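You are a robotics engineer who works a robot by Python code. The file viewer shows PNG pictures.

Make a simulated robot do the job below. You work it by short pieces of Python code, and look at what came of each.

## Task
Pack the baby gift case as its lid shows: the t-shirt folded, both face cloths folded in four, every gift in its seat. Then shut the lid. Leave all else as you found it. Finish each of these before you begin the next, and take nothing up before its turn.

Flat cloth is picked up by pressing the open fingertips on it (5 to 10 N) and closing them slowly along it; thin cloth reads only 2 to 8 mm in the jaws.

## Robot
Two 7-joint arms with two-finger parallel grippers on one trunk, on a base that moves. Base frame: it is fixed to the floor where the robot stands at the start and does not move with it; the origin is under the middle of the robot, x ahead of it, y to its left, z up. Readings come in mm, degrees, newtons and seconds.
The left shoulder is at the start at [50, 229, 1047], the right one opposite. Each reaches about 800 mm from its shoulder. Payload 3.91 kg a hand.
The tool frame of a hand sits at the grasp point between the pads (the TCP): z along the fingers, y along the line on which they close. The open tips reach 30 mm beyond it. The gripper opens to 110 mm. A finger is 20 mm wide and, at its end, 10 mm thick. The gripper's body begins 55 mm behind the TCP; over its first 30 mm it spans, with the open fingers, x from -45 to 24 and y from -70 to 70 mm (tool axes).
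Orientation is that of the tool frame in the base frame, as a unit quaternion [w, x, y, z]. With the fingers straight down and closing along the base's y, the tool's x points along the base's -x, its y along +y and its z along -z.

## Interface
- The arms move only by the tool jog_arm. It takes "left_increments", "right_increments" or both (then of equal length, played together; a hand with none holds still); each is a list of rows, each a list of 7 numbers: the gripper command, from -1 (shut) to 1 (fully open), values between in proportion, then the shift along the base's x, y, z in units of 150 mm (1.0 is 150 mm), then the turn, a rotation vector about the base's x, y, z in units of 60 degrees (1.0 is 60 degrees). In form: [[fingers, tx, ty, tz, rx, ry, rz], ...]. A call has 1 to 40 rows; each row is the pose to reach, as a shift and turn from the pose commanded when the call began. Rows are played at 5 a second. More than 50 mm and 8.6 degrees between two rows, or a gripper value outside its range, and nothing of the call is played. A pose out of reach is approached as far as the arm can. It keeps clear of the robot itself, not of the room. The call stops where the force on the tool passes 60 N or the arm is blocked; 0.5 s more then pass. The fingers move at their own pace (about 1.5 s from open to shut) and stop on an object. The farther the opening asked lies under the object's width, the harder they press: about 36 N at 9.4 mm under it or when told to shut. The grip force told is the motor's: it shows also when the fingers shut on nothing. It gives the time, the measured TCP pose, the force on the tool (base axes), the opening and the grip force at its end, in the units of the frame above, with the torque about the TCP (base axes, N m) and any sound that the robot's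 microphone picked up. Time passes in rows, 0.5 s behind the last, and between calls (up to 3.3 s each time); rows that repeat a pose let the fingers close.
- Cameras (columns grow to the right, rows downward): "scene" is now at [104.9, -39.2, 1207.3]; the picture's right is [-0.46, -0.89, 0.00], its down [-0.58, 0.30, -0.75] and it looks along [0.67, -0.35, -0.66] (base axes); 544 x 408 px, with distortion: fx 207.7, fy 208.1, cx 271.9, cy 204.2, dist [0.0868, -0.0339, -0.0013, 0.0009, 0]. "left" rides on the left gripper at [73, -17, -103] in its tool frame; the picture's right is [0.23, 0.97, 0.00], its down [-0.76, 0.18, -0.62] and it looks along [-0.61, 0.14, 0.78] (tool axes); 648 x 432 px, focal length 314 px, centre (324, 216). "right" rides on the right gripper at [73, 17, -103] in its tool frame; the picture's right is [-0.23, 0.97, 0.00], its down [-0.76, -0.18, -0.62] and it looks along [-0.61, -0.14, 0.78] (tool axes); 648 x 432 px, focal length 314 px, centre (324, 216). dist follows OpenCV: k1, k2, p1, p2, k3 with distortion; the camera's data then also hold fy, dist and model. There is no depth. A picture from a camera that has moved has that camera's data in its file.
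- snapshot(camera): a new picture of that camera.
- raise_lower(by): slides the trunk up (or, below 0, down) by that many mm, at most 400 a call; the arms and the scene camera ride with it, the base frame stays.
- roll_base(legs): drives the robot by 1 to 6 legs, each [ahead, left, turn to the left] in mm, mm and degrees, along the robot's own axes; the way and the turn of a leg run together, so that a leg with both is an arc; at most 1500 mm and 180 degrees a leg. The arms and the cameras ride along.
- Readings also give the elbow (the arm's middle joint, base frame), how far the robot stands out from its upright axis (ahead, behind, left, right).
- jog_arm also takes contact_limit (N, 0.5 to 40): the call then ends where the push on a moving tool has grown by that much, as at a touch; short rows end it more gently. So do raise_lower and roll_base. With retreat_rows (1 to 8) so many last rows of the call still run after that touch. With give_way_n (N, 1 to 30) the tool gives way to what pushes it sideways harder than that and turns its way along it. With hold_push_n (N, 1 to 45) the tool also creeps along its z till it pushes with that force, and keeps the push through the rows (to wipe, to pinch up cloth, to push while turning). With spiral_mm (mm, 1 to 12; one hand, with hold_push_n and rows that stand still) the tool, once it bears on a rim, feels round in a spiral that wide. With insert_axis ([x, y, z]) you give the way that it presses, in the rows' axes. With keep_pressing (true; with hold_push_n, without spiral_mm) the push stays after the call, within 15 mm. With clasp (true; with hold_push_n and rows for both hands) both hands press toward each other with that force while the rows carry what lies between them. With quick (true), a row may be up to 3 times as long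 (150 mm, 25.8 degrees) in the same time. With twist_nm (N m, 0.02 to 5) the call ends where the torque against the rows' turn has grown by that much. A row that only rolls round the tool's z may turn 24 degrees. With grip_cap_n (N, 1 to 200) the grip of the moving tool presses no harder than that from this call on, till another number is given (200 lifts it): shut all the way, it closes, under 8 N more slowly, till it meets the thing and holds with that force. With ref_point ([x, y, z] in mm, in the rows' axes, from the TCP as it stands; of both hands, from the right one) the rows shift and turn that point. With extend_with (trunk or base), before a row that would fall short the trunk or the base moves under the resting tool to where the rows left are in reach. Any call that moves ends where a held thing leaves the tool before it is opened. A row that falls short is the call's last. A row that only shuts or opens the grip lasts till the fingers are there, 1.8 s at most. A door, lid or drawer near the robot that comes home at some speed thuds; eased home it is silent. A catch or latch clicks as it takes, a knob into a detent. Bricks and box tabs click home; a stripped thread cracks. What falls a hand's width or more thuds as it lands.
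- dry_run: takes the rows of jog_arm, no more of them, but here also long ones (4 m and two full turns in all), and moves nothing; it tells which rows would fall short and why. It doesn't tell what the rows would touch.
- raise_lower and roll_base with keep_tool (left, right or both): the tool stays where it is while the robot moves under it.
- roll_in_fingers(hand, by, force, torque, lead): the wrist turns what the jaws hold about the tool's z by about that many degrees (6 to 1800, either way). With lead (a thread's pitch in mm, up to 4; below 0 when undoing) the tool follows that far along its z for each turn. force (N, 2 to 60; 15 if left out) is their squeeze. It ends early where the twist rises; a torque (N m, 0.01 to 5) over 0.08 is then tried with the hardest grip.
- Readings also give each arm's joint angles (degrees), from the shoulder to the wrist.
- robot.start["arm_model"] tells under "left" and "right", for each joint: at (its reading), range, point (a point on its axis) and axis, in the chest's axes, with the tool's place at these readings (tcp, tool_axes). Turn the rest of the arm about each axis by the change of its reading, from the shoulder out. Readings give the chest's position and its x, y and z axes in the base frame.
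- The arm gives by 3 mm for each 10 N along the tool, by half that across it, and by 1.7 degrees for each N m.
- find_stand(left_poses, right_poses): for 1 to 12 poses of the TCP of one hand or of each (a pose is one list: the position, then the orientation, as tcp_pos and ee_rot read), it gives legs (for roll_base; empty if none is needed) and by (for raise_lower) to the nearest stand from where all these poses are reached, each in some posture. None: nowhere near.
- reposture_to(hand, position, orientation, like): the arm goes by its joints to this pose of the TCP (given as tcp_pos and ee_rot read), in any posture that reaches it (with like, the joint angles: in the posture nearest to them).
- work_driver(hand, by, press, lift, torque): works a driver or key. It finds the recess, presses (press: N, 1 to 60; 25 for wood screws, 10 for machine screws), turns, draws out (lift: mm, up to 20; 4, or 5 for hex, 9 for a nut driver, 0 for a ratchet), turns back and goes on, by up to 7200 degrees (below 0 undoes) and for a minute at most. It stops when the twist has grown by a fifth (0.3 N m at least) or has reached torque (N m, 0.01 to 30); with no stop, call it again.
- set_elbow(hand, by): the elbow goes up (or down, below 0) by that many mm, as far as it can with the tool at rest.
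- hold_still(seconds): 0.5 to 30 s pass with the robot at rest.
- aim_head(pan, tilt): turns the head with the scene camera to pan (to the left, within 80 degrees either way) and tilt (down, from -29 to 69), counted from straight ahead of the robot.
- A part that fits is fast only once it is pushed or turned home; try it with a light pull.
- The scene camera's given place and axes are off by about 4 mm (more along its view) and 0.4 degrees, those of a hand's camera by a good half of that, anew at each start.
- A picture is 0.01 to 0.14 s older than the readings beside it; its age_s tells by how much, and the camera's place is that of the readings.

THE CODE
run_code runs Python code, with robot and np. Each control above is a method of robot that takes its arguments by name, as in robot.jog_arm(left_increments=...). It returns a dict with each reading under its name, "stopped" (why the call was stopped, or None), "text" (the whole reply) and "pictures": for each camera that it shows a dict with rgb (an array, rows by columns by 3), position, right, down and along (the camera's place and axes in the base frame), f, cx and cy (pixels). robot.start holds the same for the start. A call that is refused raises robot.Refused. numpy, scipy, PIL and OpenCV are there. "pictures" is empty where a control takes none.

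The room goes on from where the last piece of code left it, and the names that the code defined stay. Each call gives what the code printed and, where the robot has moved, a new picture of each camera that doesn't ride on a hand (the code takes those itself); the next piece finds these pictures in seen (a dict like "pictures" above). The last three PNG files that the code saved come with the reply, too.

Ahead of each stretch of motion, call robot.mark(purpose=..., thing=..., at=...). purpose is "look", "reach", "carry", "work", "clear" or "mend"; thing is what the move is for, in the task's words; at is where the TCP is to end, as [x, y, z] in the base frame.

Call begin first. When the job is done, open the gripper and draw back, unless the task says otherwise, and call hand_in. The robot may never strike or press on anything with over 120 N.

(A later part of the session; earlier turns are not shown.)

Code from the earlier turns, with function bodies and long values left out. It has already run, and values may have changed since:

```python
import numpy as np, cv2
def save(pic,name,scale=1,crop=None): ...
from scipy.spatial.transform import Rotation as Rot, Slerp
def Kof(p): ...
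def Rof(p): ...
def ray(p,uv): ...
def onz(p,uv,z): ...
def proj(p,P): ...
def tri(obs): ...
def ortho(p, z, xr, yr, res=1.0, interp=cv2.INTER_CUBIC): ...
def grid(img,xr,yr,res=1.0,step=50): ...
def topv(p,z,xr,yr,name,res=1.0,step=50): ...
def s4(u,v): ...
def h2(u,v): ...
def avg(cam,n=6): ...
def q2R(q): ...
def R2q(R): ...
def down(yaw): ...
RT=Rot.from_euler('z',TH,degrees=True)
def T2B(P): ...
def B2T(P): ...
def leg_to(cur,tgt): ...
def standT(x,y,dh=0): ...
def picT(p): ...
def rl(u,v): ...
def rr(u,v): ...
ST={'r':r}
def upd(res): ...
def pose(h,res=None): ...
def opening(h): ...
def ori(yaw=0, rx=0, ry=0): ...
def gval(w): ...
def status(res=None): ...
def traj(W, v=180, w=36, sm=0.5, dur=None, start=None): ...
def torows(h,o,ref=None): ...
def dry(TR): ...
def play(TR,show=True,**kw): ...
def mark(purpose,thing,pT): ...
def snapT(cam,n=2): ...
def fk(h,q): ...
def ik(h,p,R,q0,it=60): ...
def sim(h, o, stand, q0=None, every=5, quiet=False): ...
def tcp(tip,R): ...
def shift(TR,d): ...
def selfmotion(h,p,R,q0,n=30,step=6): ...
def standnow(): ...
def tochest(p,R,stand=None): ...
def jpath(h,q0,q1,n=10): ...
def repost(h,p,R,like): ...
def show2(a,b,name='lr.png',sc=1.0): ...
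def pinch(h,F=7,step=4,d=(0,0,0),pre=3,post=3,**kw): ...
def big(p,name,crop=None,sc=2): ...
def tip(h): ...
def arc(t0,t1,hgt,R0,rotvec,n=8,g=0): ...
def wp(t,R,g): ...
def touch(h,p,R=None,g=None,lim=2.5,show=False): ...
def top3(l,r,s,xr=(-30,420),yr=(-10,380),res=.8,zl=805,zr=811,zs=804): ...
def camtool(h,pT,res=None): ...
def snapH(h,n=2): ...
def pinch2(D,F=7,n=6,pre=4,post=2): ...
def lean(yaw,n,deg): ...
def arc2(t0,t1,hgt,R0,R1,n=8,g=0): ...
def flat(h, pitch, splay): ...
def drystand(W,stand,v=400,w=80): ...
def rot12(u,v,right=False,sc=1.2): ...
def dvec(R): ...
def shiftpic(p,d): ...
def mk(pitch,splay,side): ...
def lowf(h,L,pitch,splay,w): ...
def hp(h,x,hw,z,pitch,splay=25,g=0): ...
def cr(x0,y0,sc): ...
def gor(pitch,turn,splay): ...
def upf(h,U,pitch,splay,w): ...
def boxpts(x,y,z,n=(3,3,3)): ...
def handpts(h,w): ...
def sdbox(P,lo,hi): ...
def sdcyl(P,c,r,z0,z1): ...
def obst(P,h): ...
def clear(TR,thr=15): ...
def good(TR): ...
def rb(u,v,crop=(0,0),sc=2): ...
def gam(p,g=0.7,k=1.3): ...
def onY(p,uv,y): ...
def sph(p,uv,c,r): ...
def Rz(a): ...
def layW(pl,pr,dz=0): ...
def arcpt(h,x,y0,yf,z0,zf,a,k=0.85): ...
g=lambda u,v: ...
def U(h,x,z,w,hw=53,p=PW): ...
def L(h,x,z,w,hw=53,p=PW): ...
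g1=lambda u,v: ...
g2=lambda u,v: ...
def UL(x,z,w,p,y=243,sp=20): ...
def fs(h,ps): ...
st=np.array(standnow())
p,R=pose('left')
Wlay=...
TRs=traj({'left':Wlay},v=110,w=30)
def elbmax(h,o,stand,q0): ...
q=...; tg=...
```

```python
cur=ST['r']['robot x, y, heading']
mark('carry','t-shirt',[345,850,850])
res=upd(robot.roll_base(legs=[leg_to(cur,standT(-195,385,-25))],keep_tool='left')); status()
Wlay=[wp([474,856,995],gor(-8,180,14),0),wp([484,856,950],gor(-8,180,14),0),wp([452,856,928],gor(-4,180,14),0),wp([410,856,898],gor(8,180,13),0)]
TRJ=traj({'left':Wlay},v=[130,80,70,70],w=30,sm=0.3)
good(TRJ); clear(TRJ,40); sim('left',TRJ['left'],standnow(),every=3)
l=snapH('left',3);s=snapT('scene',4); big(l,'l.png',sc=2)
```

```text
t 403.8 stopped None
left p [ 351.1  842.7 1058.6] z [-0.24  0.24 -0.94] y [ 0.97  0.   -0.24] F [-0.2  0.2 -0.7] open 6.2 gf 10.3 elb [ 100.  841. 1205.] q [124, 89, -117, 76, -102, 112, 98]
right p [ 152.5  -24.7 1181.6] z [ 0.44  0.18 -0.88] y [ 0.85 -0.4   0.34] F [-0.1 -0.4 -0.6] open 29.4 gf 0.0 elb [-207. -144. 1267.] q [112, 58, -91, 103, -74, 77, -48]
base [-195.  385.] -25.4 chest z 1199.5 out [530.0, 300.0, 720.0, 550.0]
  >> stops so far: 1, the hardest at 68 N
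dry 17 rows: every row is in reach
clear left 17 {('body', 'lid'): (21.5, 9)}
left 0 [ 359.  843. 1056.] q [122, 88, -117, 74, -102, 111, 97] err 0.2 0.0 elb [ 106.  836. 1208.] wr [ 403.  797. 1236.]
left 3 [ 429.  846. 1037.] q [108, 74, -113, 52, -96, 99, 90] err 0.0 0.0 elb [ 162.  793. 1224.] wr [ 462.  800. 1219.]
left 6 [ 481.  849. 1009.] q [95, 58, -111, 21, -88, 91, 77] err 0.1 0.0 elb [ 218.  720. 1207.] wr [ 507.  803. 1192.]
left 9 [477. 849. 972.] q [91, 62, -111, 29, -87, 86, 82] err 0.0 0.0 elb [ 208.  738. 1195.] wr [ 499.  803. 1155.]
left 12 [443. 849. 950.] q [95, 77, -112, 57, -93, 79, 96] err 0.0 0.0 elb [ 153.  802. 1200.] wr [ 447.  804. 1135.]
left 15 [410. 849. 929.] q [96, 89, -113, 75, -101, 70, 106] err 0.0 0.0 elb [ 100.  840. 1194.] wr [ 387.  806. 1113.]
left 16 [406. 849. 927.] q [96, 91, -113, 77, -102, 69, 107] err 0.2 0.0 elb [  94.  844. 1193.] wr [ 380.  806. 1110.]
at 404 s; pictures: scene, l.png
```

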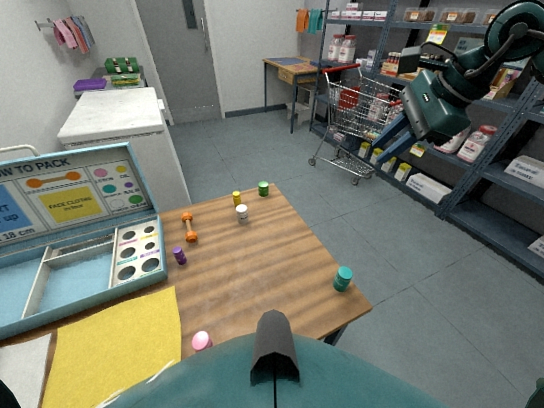

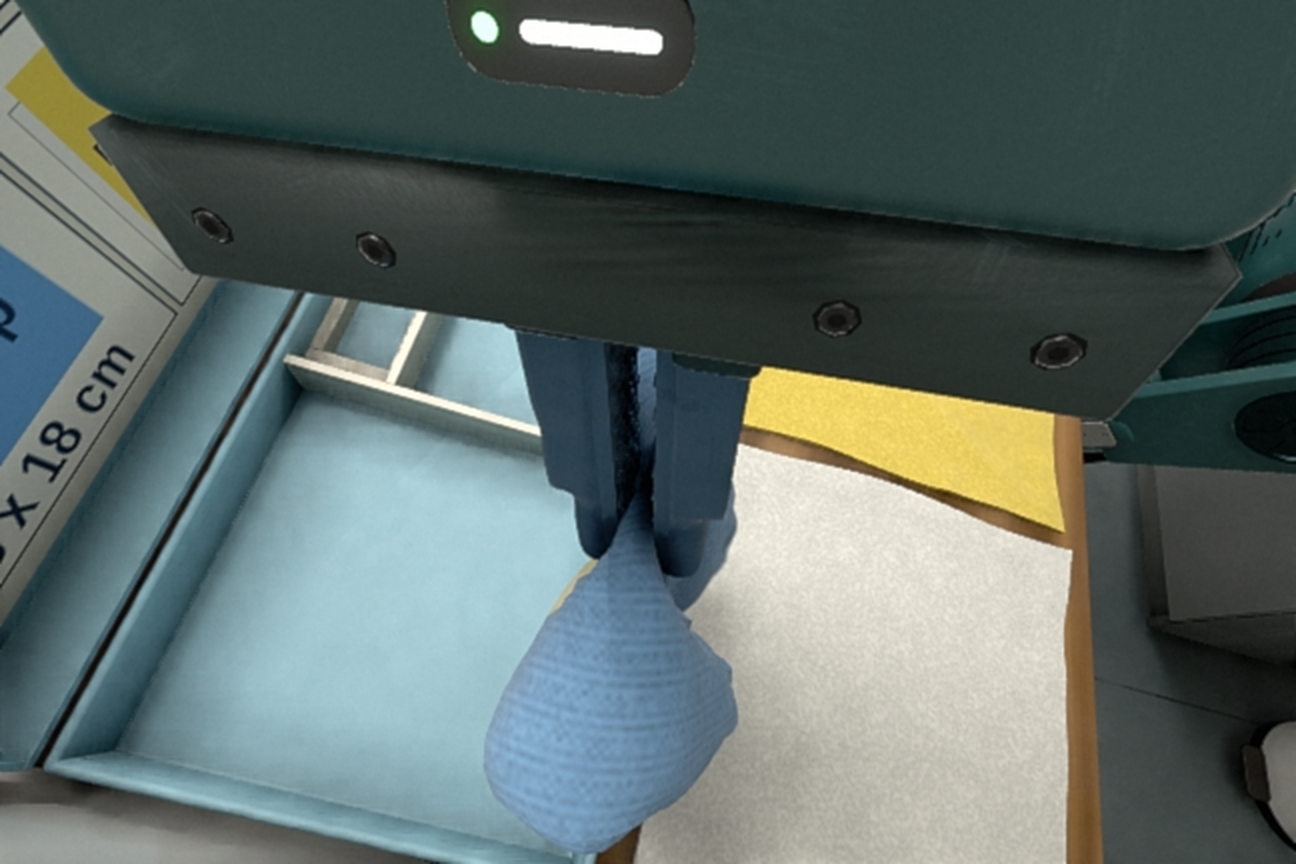

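```python
upd(robot.aim_head(pan=55,tilt=42))
Wlay=[wp([476,856,995],gor(-8,180,14),0),wp([486,856,948],gor(-8,180,14),0),wp([455,856,934],gor(-8,180,14),0),wp([410,856,918],gor(-4,180,14),0)]
TRJ=traj({'left':Wlay},v=[130,80,70,70],w=30,sm=0.3)
assert good(TRJ); clear(TRJ,40); play(TRJ)
l=snapH('left',3);s=snapT('scene',4); big(l,'l.png',sc=2); save(s,'s.png',6,crop=(170,90,350,260))
```

```text
dry 16 rows: every row is in reach
clear left 16 {('body', 'lid'): (18.7, 9)}
t 411.0 stopped None
left p [411.8 848.4 946.7] z [-0.07  0.24 -0.97] y [ 1.    0.   -0.07] F [-0.2  0.2 -0.7] open 6.2 gf 10.0 elb [ 129.  820. 1182.] q [72, 82, -82, 65, -101, 86, 99]
right p [ 152.6  -24.6 1181.7] z [ 0.44  0.18 -0.88] y [ 0.85 -0.4   0.34] F [ 0.1 -0.4 -0.6] open 29.4 gf 0.1 elb [-207. -144. 1266.] q [112, 58, -90, 103, -74, 77, -48]
base [-195.  385.] -25.4 chest z 1199.5 out [530.0, 300.0, 740.0, 550.0]
  >> left joints allow a turn about the tool's z of: [270.0, -70.0]
  >> stops so far: 1, the hardest at 68 N
at 411 s; pictures: scene, l.png, s.png
```

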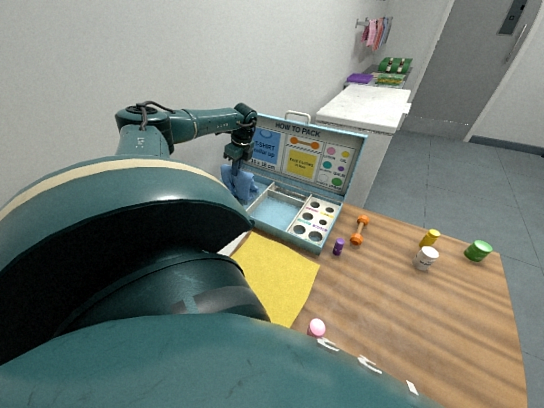

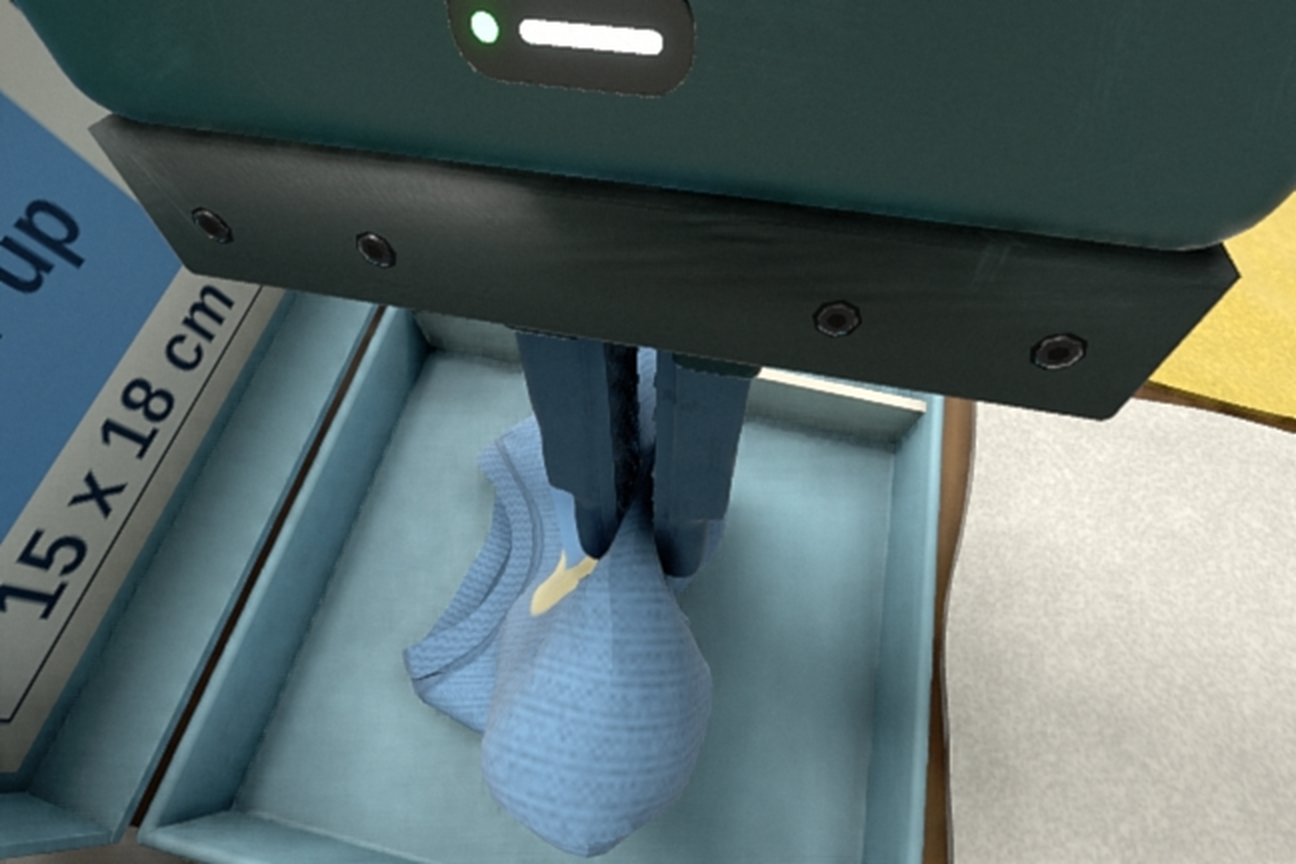

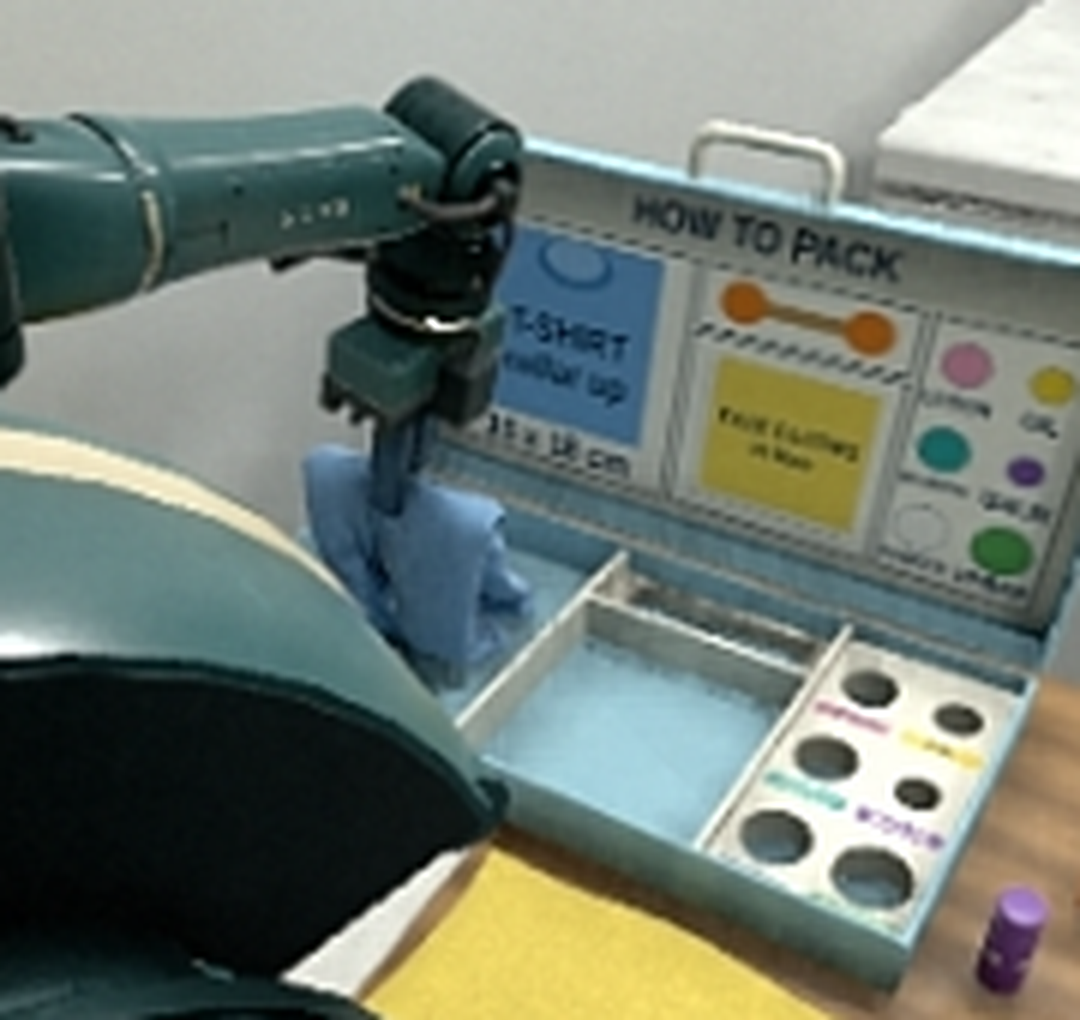

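```python
s=snapT('scene',10); save(s,'s.png',18,crop=(215,158,270,213))
f=cr(170,90,6)
for uv in [(440,690),(465,680),(500,635),(530,610)]: print(uv,onz(s,f(*uv),808).round(),onz(s,f(*uv),820).round())
for uv in [(405,655),(478,462),(725,525),(710,690)]: print(uv,onz(l,rb(*uv),808).round(),onz(l,rb(*uv),830).round(),onz(l,rb(*uv),880).round())
```

```text
(440, 690) [375. 818. 808.] [364. 809. 820.]
(465, 680) [391. 809. 808.] [380. 800. 820.]
(500, 635) [442. 815. 808.] [430. 806. 820.]
(530, 610) [475. 812. 808.] [463. 803. 820.]
(405, 655) [495. 897. 808.] [487. 897. 830.] [470. 897. 880.]
(478, 462) [494. 814. 808.] [486. 821. 830.] [469. 836. 880.]
(725, 525) [382. 817. 808.] [384. 824. 830.] [388. 839. 880.]
(710, 690) [377. 883. 808.] [379. 884. 830.] [384. 886. 880.]
at 411 s; pictures: s.png
```

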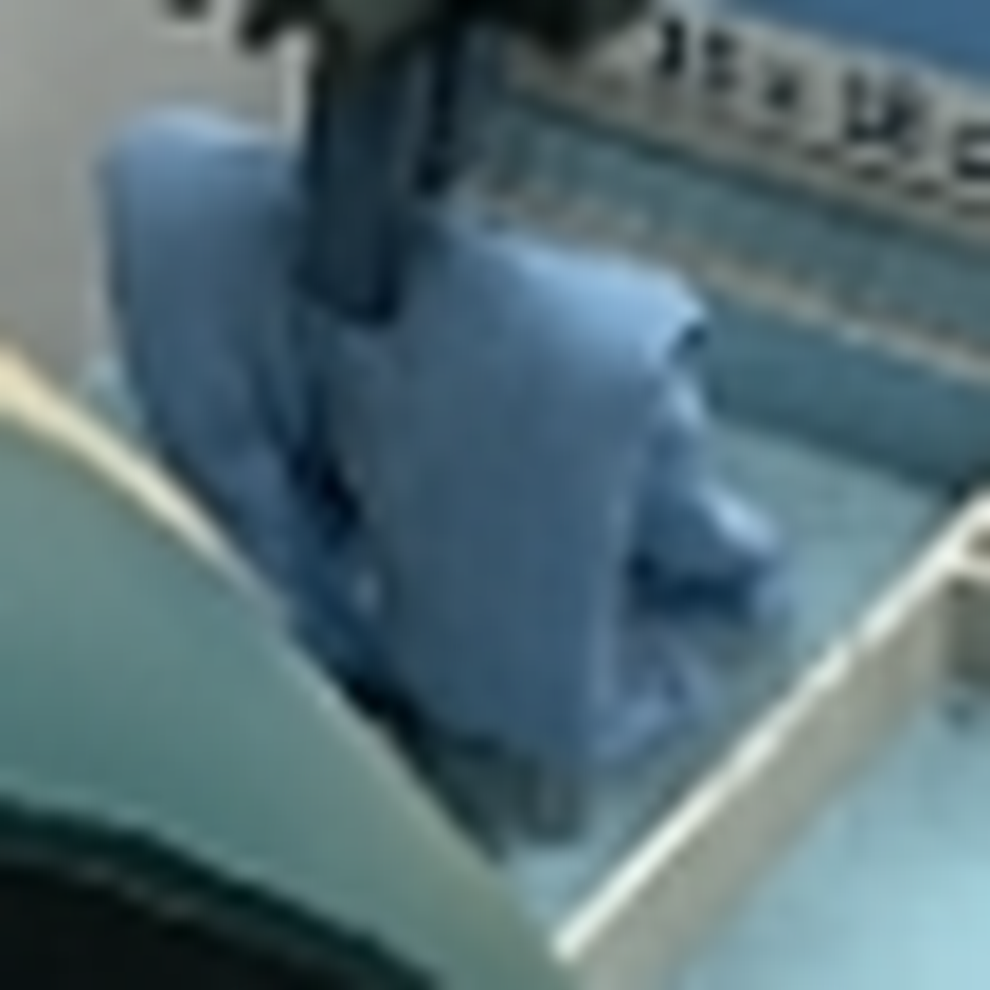

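```python
Wlay=[wp([360,856,895],gor(10,180,14),0),wp([312,856,866],gor(30,180,13),0),wp([296,856,860],gor(38,180,12),0)]
TRJ=traj({'left':Wlay},v=90,w=32,sm=0.3)
assert good(TRJ); clear(TRJ,30); sim('left',TRJ['left'],standnow(),every=3)
```

```text
dry 10 rows: every row is in reach
clear left 10 {('fing', 'case'): (9.2, 9)}
left 0 [406. 848. 944.] q [71, 85, -82, 68, -101, 84, 100] err 0.0 0.0 elb [ 120.  827. 1186.] wr [ 415.  803. 1129.]
left 3 [359. 849. 925.] q [66, 99, -87, 91, -104, 65, 114] err 0.0 0.0 elb [  54.  861. 1213.] wr [ 329.  803. 1107.]
left 6 [312. 849. 900.] q [63, 111, -98, 107, -123, 41, 136] err 0.1 0.0 elb [  -2.  874. 1240.] wr [ 234.  805. 1067.]
left 9 [278. 850. 883.] q [77, 120, -119, 114, -156, 31, 160] err 0.0 0.0 elb [ -57.  880. 1221.] wr [ 164.  810. 1030.]
at 411 s; pictures: scene
```

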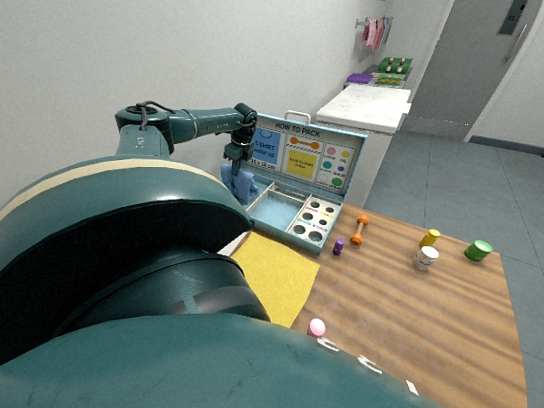

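```python
Wlay=[wp([360,856,895],gor(10,180,14),0),wp([314,856,868],gor(28,180,13),0),wp([297,856,864],gor(34,180,12),0)]
TRJ=traj({'left':Wlay},v=90,w=32,sm=0.3)
assert good(TRJ); clear(TRJ,30); play(TRJ)
l=snapH('left',3);s=snapT('scene',4); big(l,'l.png',sc=2); topv(l,812,(250,560),(730,990),'top.png',res=0.4)
```

```text
dry 10 rows: every row is in reach
clear left 10 {('fing', 'case'): (12.3, 9)}
t 413.5 stopped None
left p [281.  850.1 887.9] z [ 0.55  0.21 -0.81] y [0.83 0.   0.56] F [ 0.7  0.3 -0.7] open 6.2 gf 10.3 elb [ -44.  880. 1234.] q [71, 117, -112, 113, -146, 32, 153]
right p [ 152.8  -24.7 1181.5] z [ 0.44  0.18 -0.88] y [ 0.85 -0.4   0.34] F [ 0.2 -0.4 -0.5] open 29.4 gf 0.1 elb [-207. -144. 1267.] q [112, 58, -90, 103, -74, 77, -48]
base [-195.  385.] -25.4 chest z 1200.4 out [530.0, 300.0, 660.0, 550.0]
  >> left joints allow a turn about the tool's z of: [350.0, -70.0]
  >> stops so far: 1, the hardest at 68 N
at 414 s; pictures: scene, l.png, top.png
```

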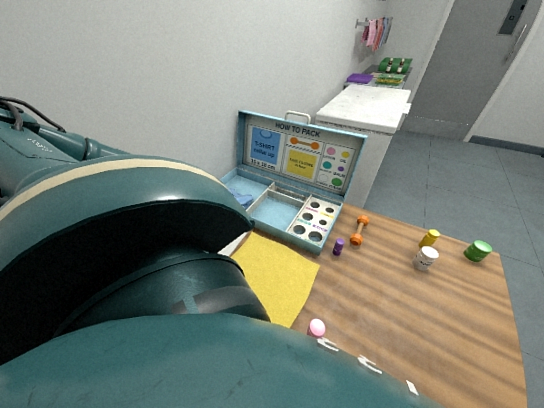

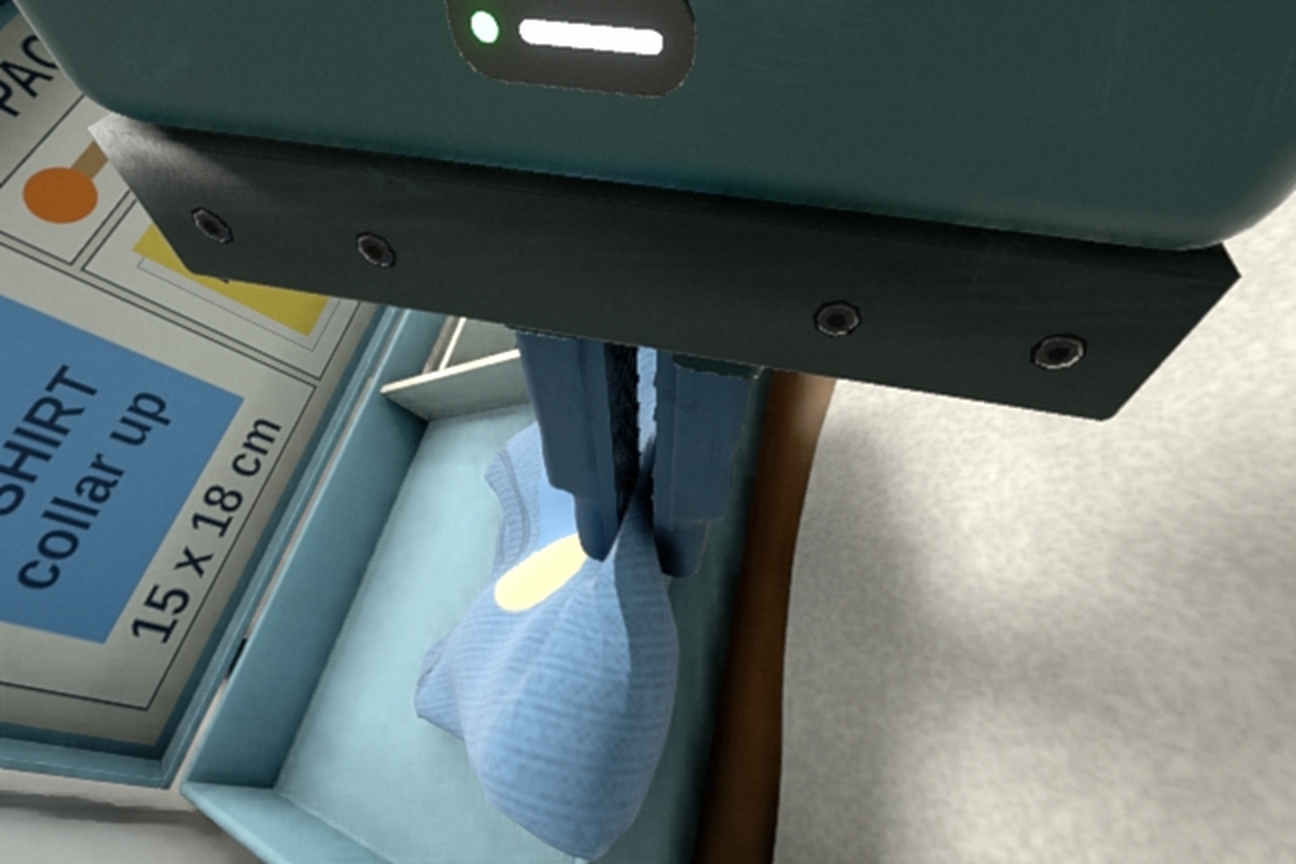

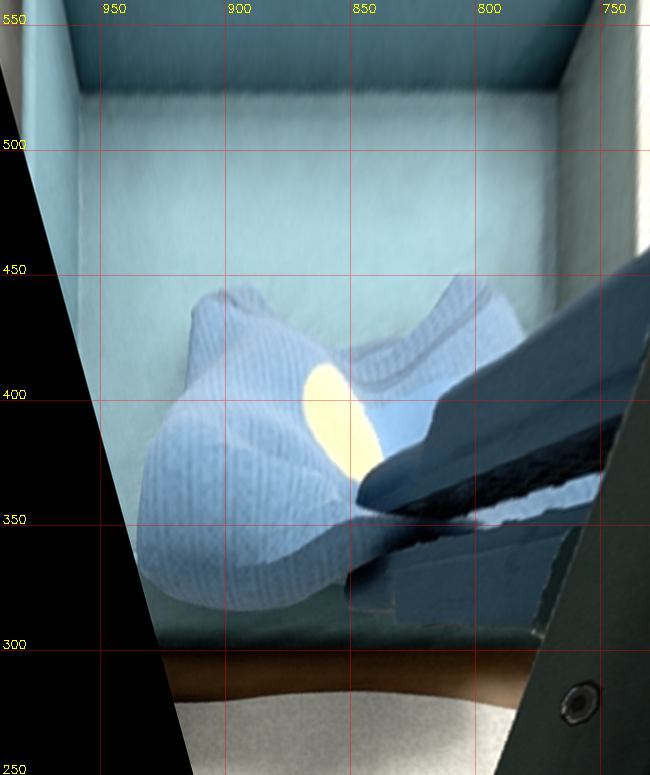

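```python
Wlay=[wp([330,861,858],gor(34,180,12),0),wp([354,865,842],gor(32,180,12),0),wp([368,866,824],gor(30,180,12),0)]
TRJ=traj({'left':Wlay},v=70,w=32,sm=0.3)
assert good(TRJ); clear(TRJ,30); play(TRJ)
l=snapH('left',3);s=snapT('scene',6); big(l,'l.png',sc=2); topv(l,812,(250,560),(730,990),'top.png',res=0.4); save(s,'s.png',14,crop=(205,150,285,215))
```

```text
dry 8 rows: every row is in reach
clear left 8 {('fing', 'case'): (6.5, 2), ('fing', 'table'): (16.7, 8), ('body', 'case'): (20.3, 8)}
t 415.6 stopped None
left p [352.1 859.8 852.7] z [ 0.49  0.21 -0.85] y [0.86 0.   0.5 ] F [-2.1 -0.3  6.2] open 6.2 gf 9.6 elb [  33.  869. 1205.] q [76, 102, -116, 94, -132, 31, 143]
right p [ 151.8  -25.2 1181.8] z [ 0.44  0.18 -0.88] y [ 0.85 -0.4   0.34] F [-0.  -0.4 -0.5] open 29.4 gf 0.1 elb [-207. -145. 1268.] q [112, 58, -91, 103, -74, 77, -48]
base [-195.  385.] -25.4 chest z 1202.5 out [530.0, 300.0, 700.0, 550.0]
  >> left joints allow a turn about the tool's z of: [360.0, -30.0]
  >> stops so far: 1, the hardest at 68 N
at 416 s; pictures: scene, l.png, top.png, s.png
```

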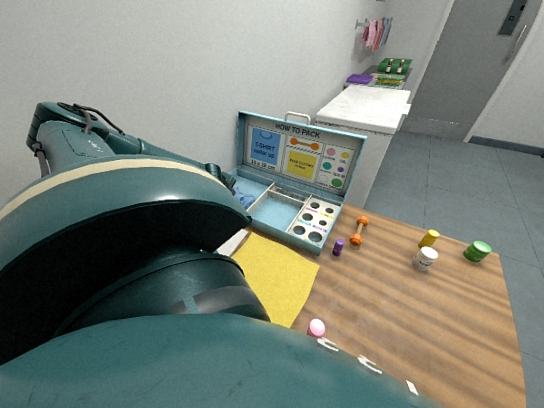

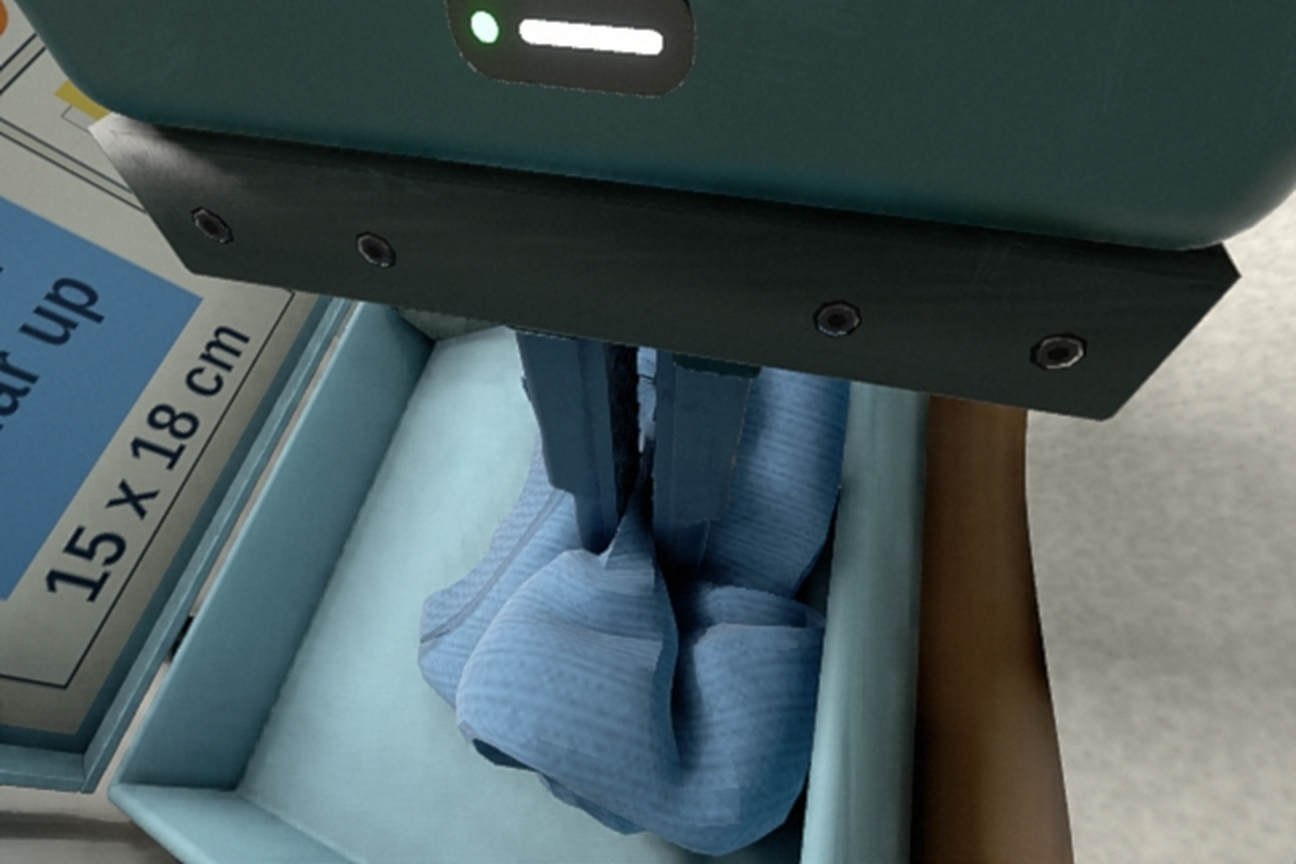

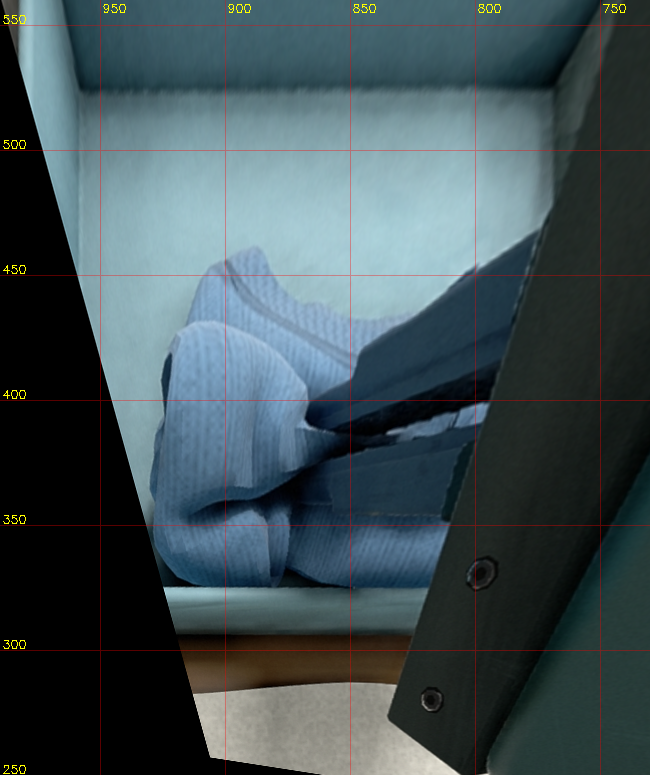

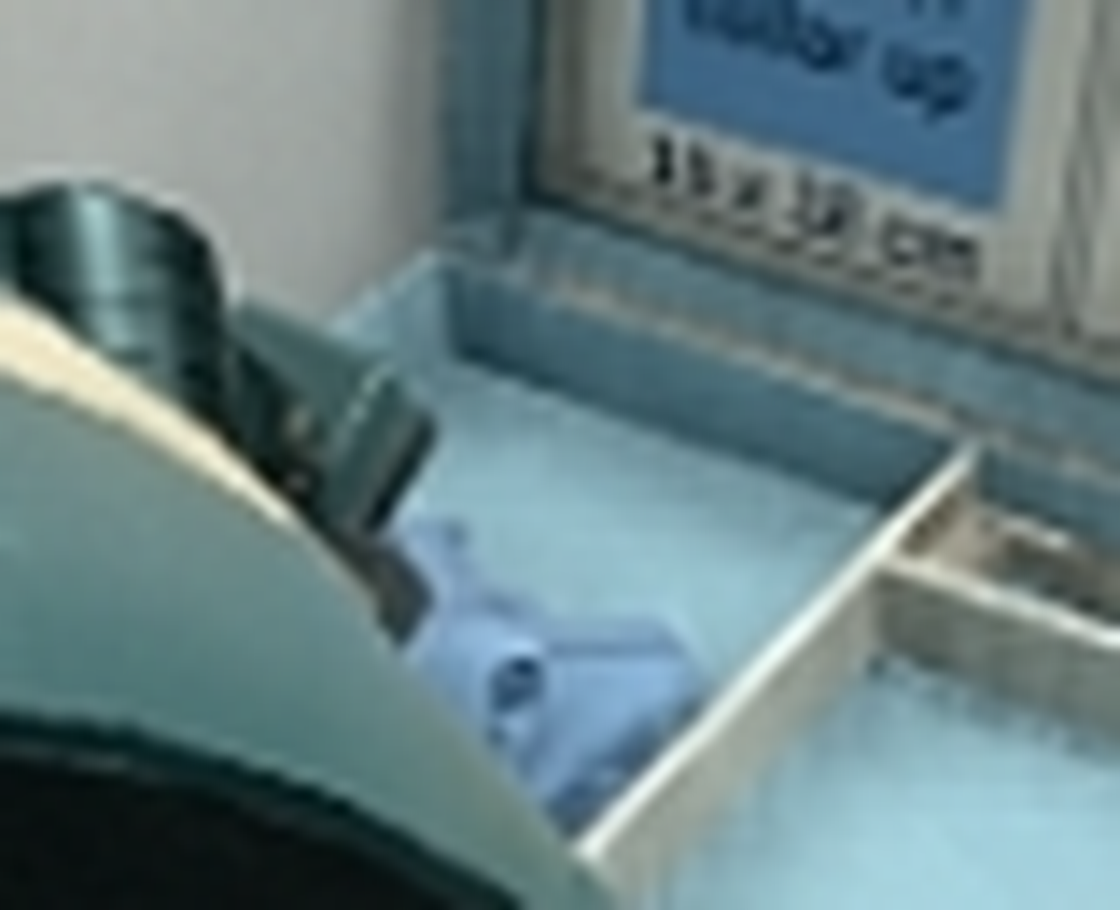

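```python
Wlay=[wp([356,865,848],gor(30,180,12),0),wp([325,864,872],gor(30,180,12),0),wp([288,864,866],gor(34,180,12),0)]
TRJ=traj({'left':Wlay},v=80,w=32,sm=0.3)
assert good(TRJ); clear(TRJ,30); mark('mend','t-shirt',Wlay[-1][0]); play(TRJ)
l=snapH('left',3);s=snapT('scene',6); big(l,'l.png',sc=2); topv(l,812,(250,560),(730,990),'top.png',res=0.4); save(s,'s.png',14,crop=(205,150,285,215))
```

```text
dry 8 rows: every row is in reach
clear left 8 {('fing', 'table'): (20.6, 1), ('fing', 'case'): (14.9, 6), ('body', 'case'): (25.5, 1)}
t 417.5 stopped None
left p [273.  857.6 888. ] z [ 0.55  0.21 -0.81] y [ 0.83 -0.    0.56] F [ 0.8  0.  -0.7] open 6.2 gf 10.8 elb [ -63.  880. 1222.] q [78, 120, -117, 113, -144, 33, 147]
right p [ 152.7  -24.9 1181.8] z [ 0.44  0.18 -0.88] y [ 0.85 -0.4   0.34] F [ 0.1 -0.6 -0.5] open 29.4 gf 0.0 elb [-207. -145. 1268.] q [112, 58, -91, 103, -74, 77, -48]
base [-195.  385.] -25.4 chest z 1202.2 out [530.0, 300.0, 660.0, 550.0]
  >> left joints allow a turn about the tool's z of: [350.0, -70.0]
  >> stops so far: 1, the hardest at 68 N
at 418 s; pictures: scene, l.png, top.png, s.png
```

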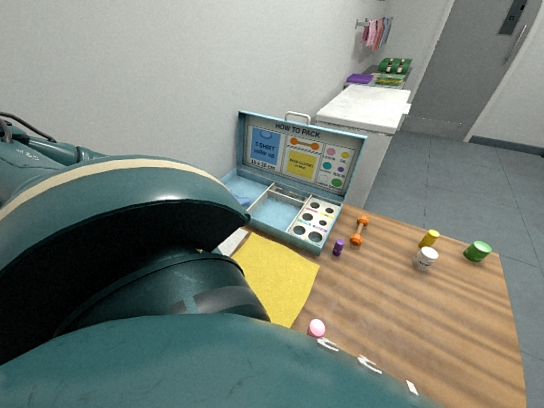

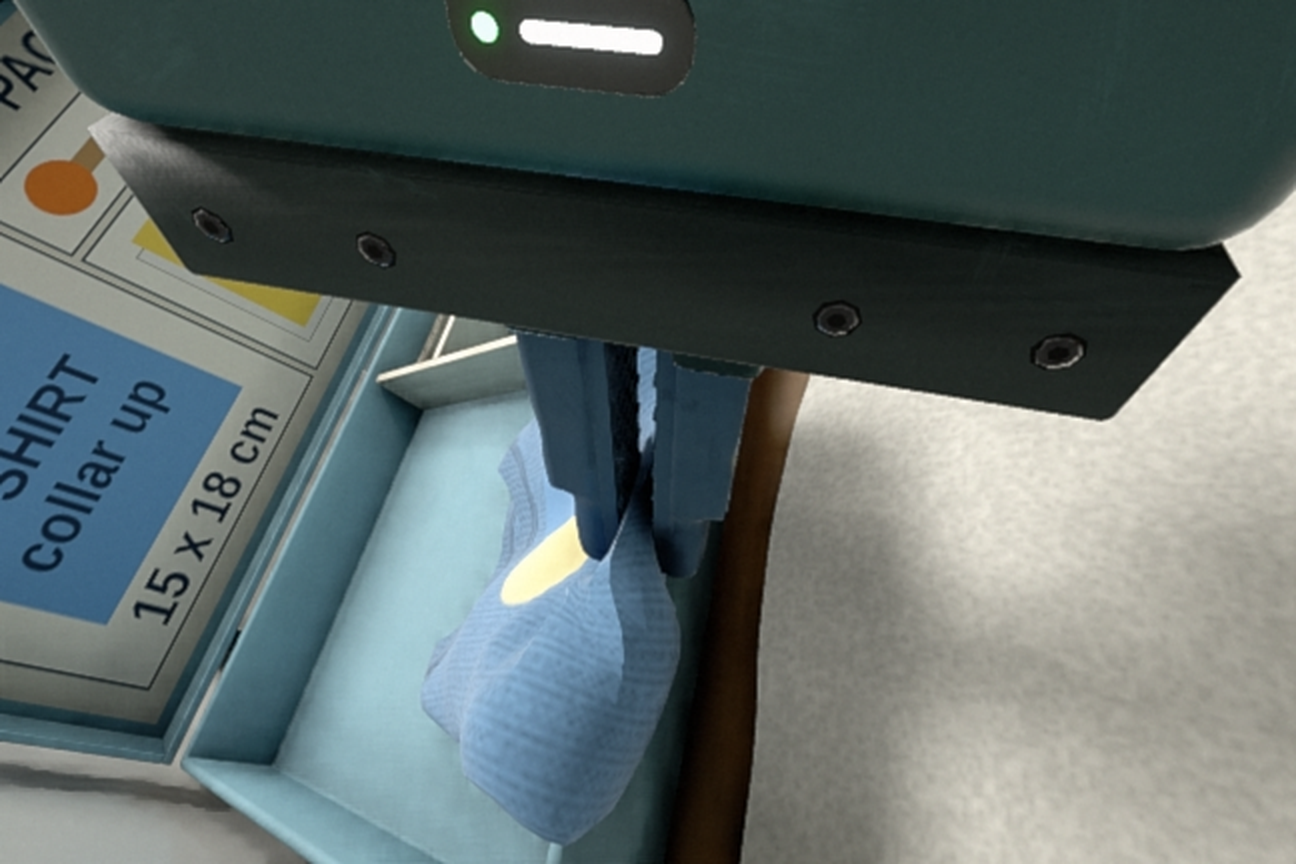

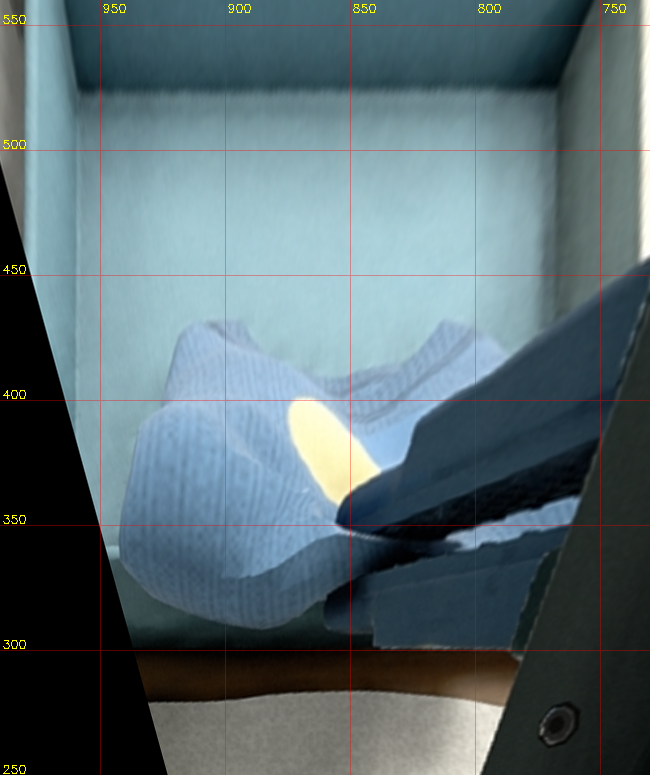

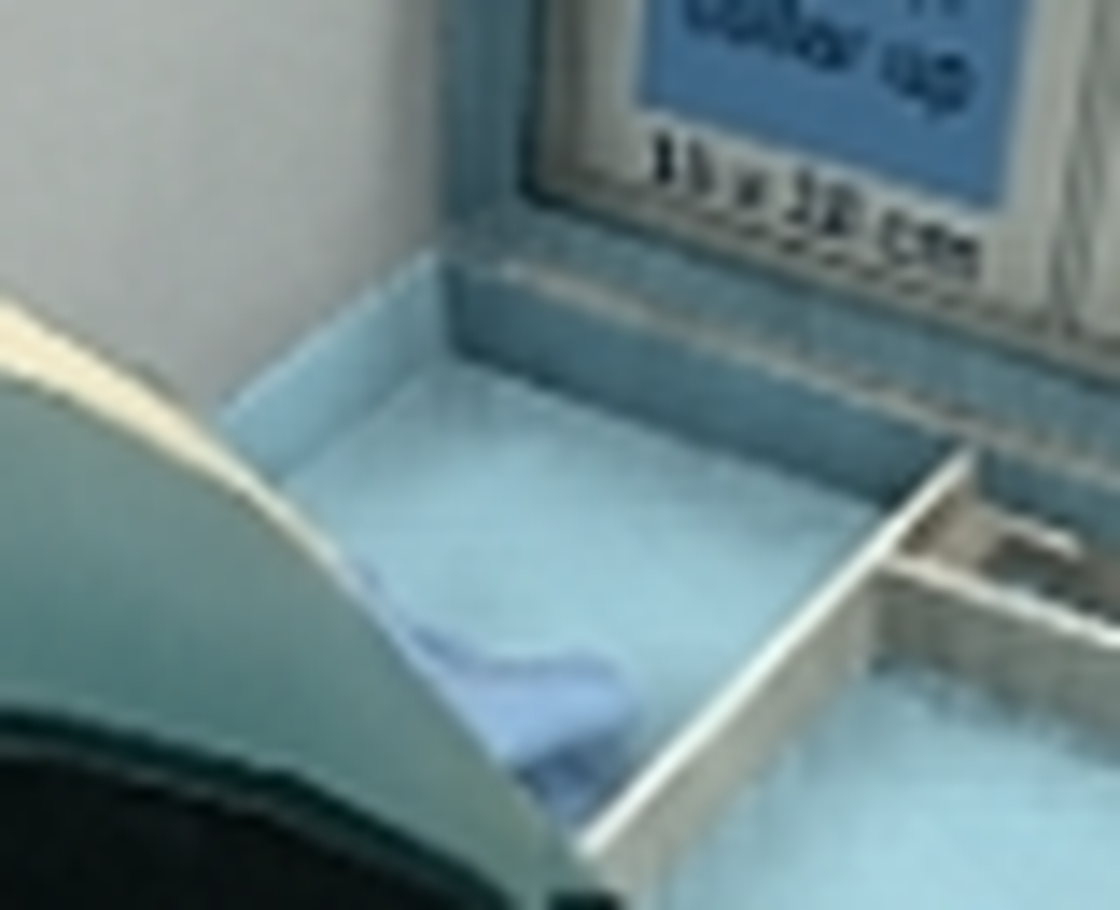

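```python
R_=gor(34,180,12); c_=np.array([np.cos(np.radians(34)),0,np.sin(np.radians(34))]); t_=tip('left')
W=[wp(t_+c_*9,R_,26),wp(t_+c_*9+[-32,-6,14],R_,28),wp(t_+[-30,-8,75],gor(30,170,10),45),wp([365,858,935],gor(22,90,0),70)]
TRJ=traj({'left':W},v=[40,70,120,150],w=42,sm=0.3,dur=[0.5,None,None,None])
assert good(TRJ); clear(TRJ,30); sim('left',TRJ['left'],standnow(),every=4)
```

```text
dry 19 rows: every row is in reach
clear left 19 {('fing', 'case'): (17.7, 2)}
left 0 [274. 858. 889.] q [78, 120, -117, 113, -144, 33, 147] err 0.0 0.0 elb [ -62.  880. 1223.] wr [ 170.  817. 1043.]
left 4 [259. 854. 902.] q [76, 124, -114, 117, -143, 34, 145] err 0.3 0.0 elb [ -80.  878. 1231.] wr [ 156.  814. 1056.]
left 8 [251. 851. 964.] q [55, 130, -94, 121, -122, 28, 120] err 0.0 0.0 elb [ -82.  861. 1306.] wr [ 153.  822. 1123.]
left 12 [296. 854. 963.] q [33, 124, -79, 110, -92, 18, 68] err 0.1 0.0 elb [ -15.  848. 1336.] wr [ 204.  843. 1129.]
left 16 [340. 857. 963.] q [39, 115, -75, 98, -76, 33, 18] err 0.0 0.0 elb [   8.  860. 1295.] wr [ 263.  856. 1137.]
left 18 [354. 858. 963.] q [40, 112, -73, 94, -76, 38, 7] err 0.1 0.0 elb [  18.  862. 1282.] wr [ 283.  858. 1139.]
at 421 s; pictures: scene
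```

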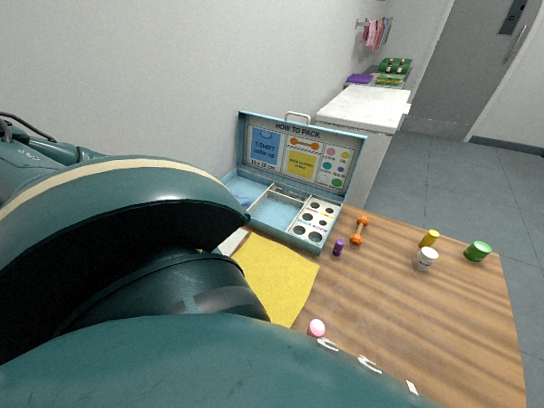

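```python
W=[wp(t_+c_*9,R_,28),wp(t_+c_*9+[-22,-8,34],R_,32),wp(t_+[-5,-8,85],gor(30,165,10),48),wp([372,858,935],gor(18,90,0),70)]
TRJ=traj({'left':W},v=[40,70,120,150],w=42,sm=0.3,dur=[0.6,None,None,None])
assert good(TRJ); clear(TRJ,30); mark('clear','t-shirt',W[-1][0]); play(TRJ)
l=snapH('left',3);s=snapT('scene',6); big(l,'l.png',sc=2); topv(l,820,(230,560),(730,990),'top.png',res=0.4); save(s,'s.png',14,crop=(205,150,285,215))
```

```text
dry 19 rows: every row is in reach
clear left 19 {('fing', 'case'): (17.7, 2)}
t 428.8 stopped None
left p [362.3 858.5 963.1] z [ 0.31  0.   -0.95] y [ 0. -1. -0.] F [ 0.1  0.4 -1. ] open 69.1 gf 0.1 elb [  25.  867. 1254.] q [50, 108, -74, 89, -80, 50, 7]
right p [ 152.6  -24.8 1181.8] z [ 0.44  0.18 -0.88] y [ 0.85 -0.4   0.34] F [ 0.1 -0.4 -0.5] open 29.4 gf 0.0 elb [-207. -144. 1267.] q [112, 58, -90, 103, -74, 77, -48]
base [-195.  385.] -25.4 chest z 1200.5 out [530.0, 300.0, 720.0, 550.0]
  >> left joints allow a turn about the tool's z of: [180.0, -170.0]
  >> stops so far: 1, the hardest at 68 N
at 429 s; pictures: scene, l.png, top.png, s.png
```

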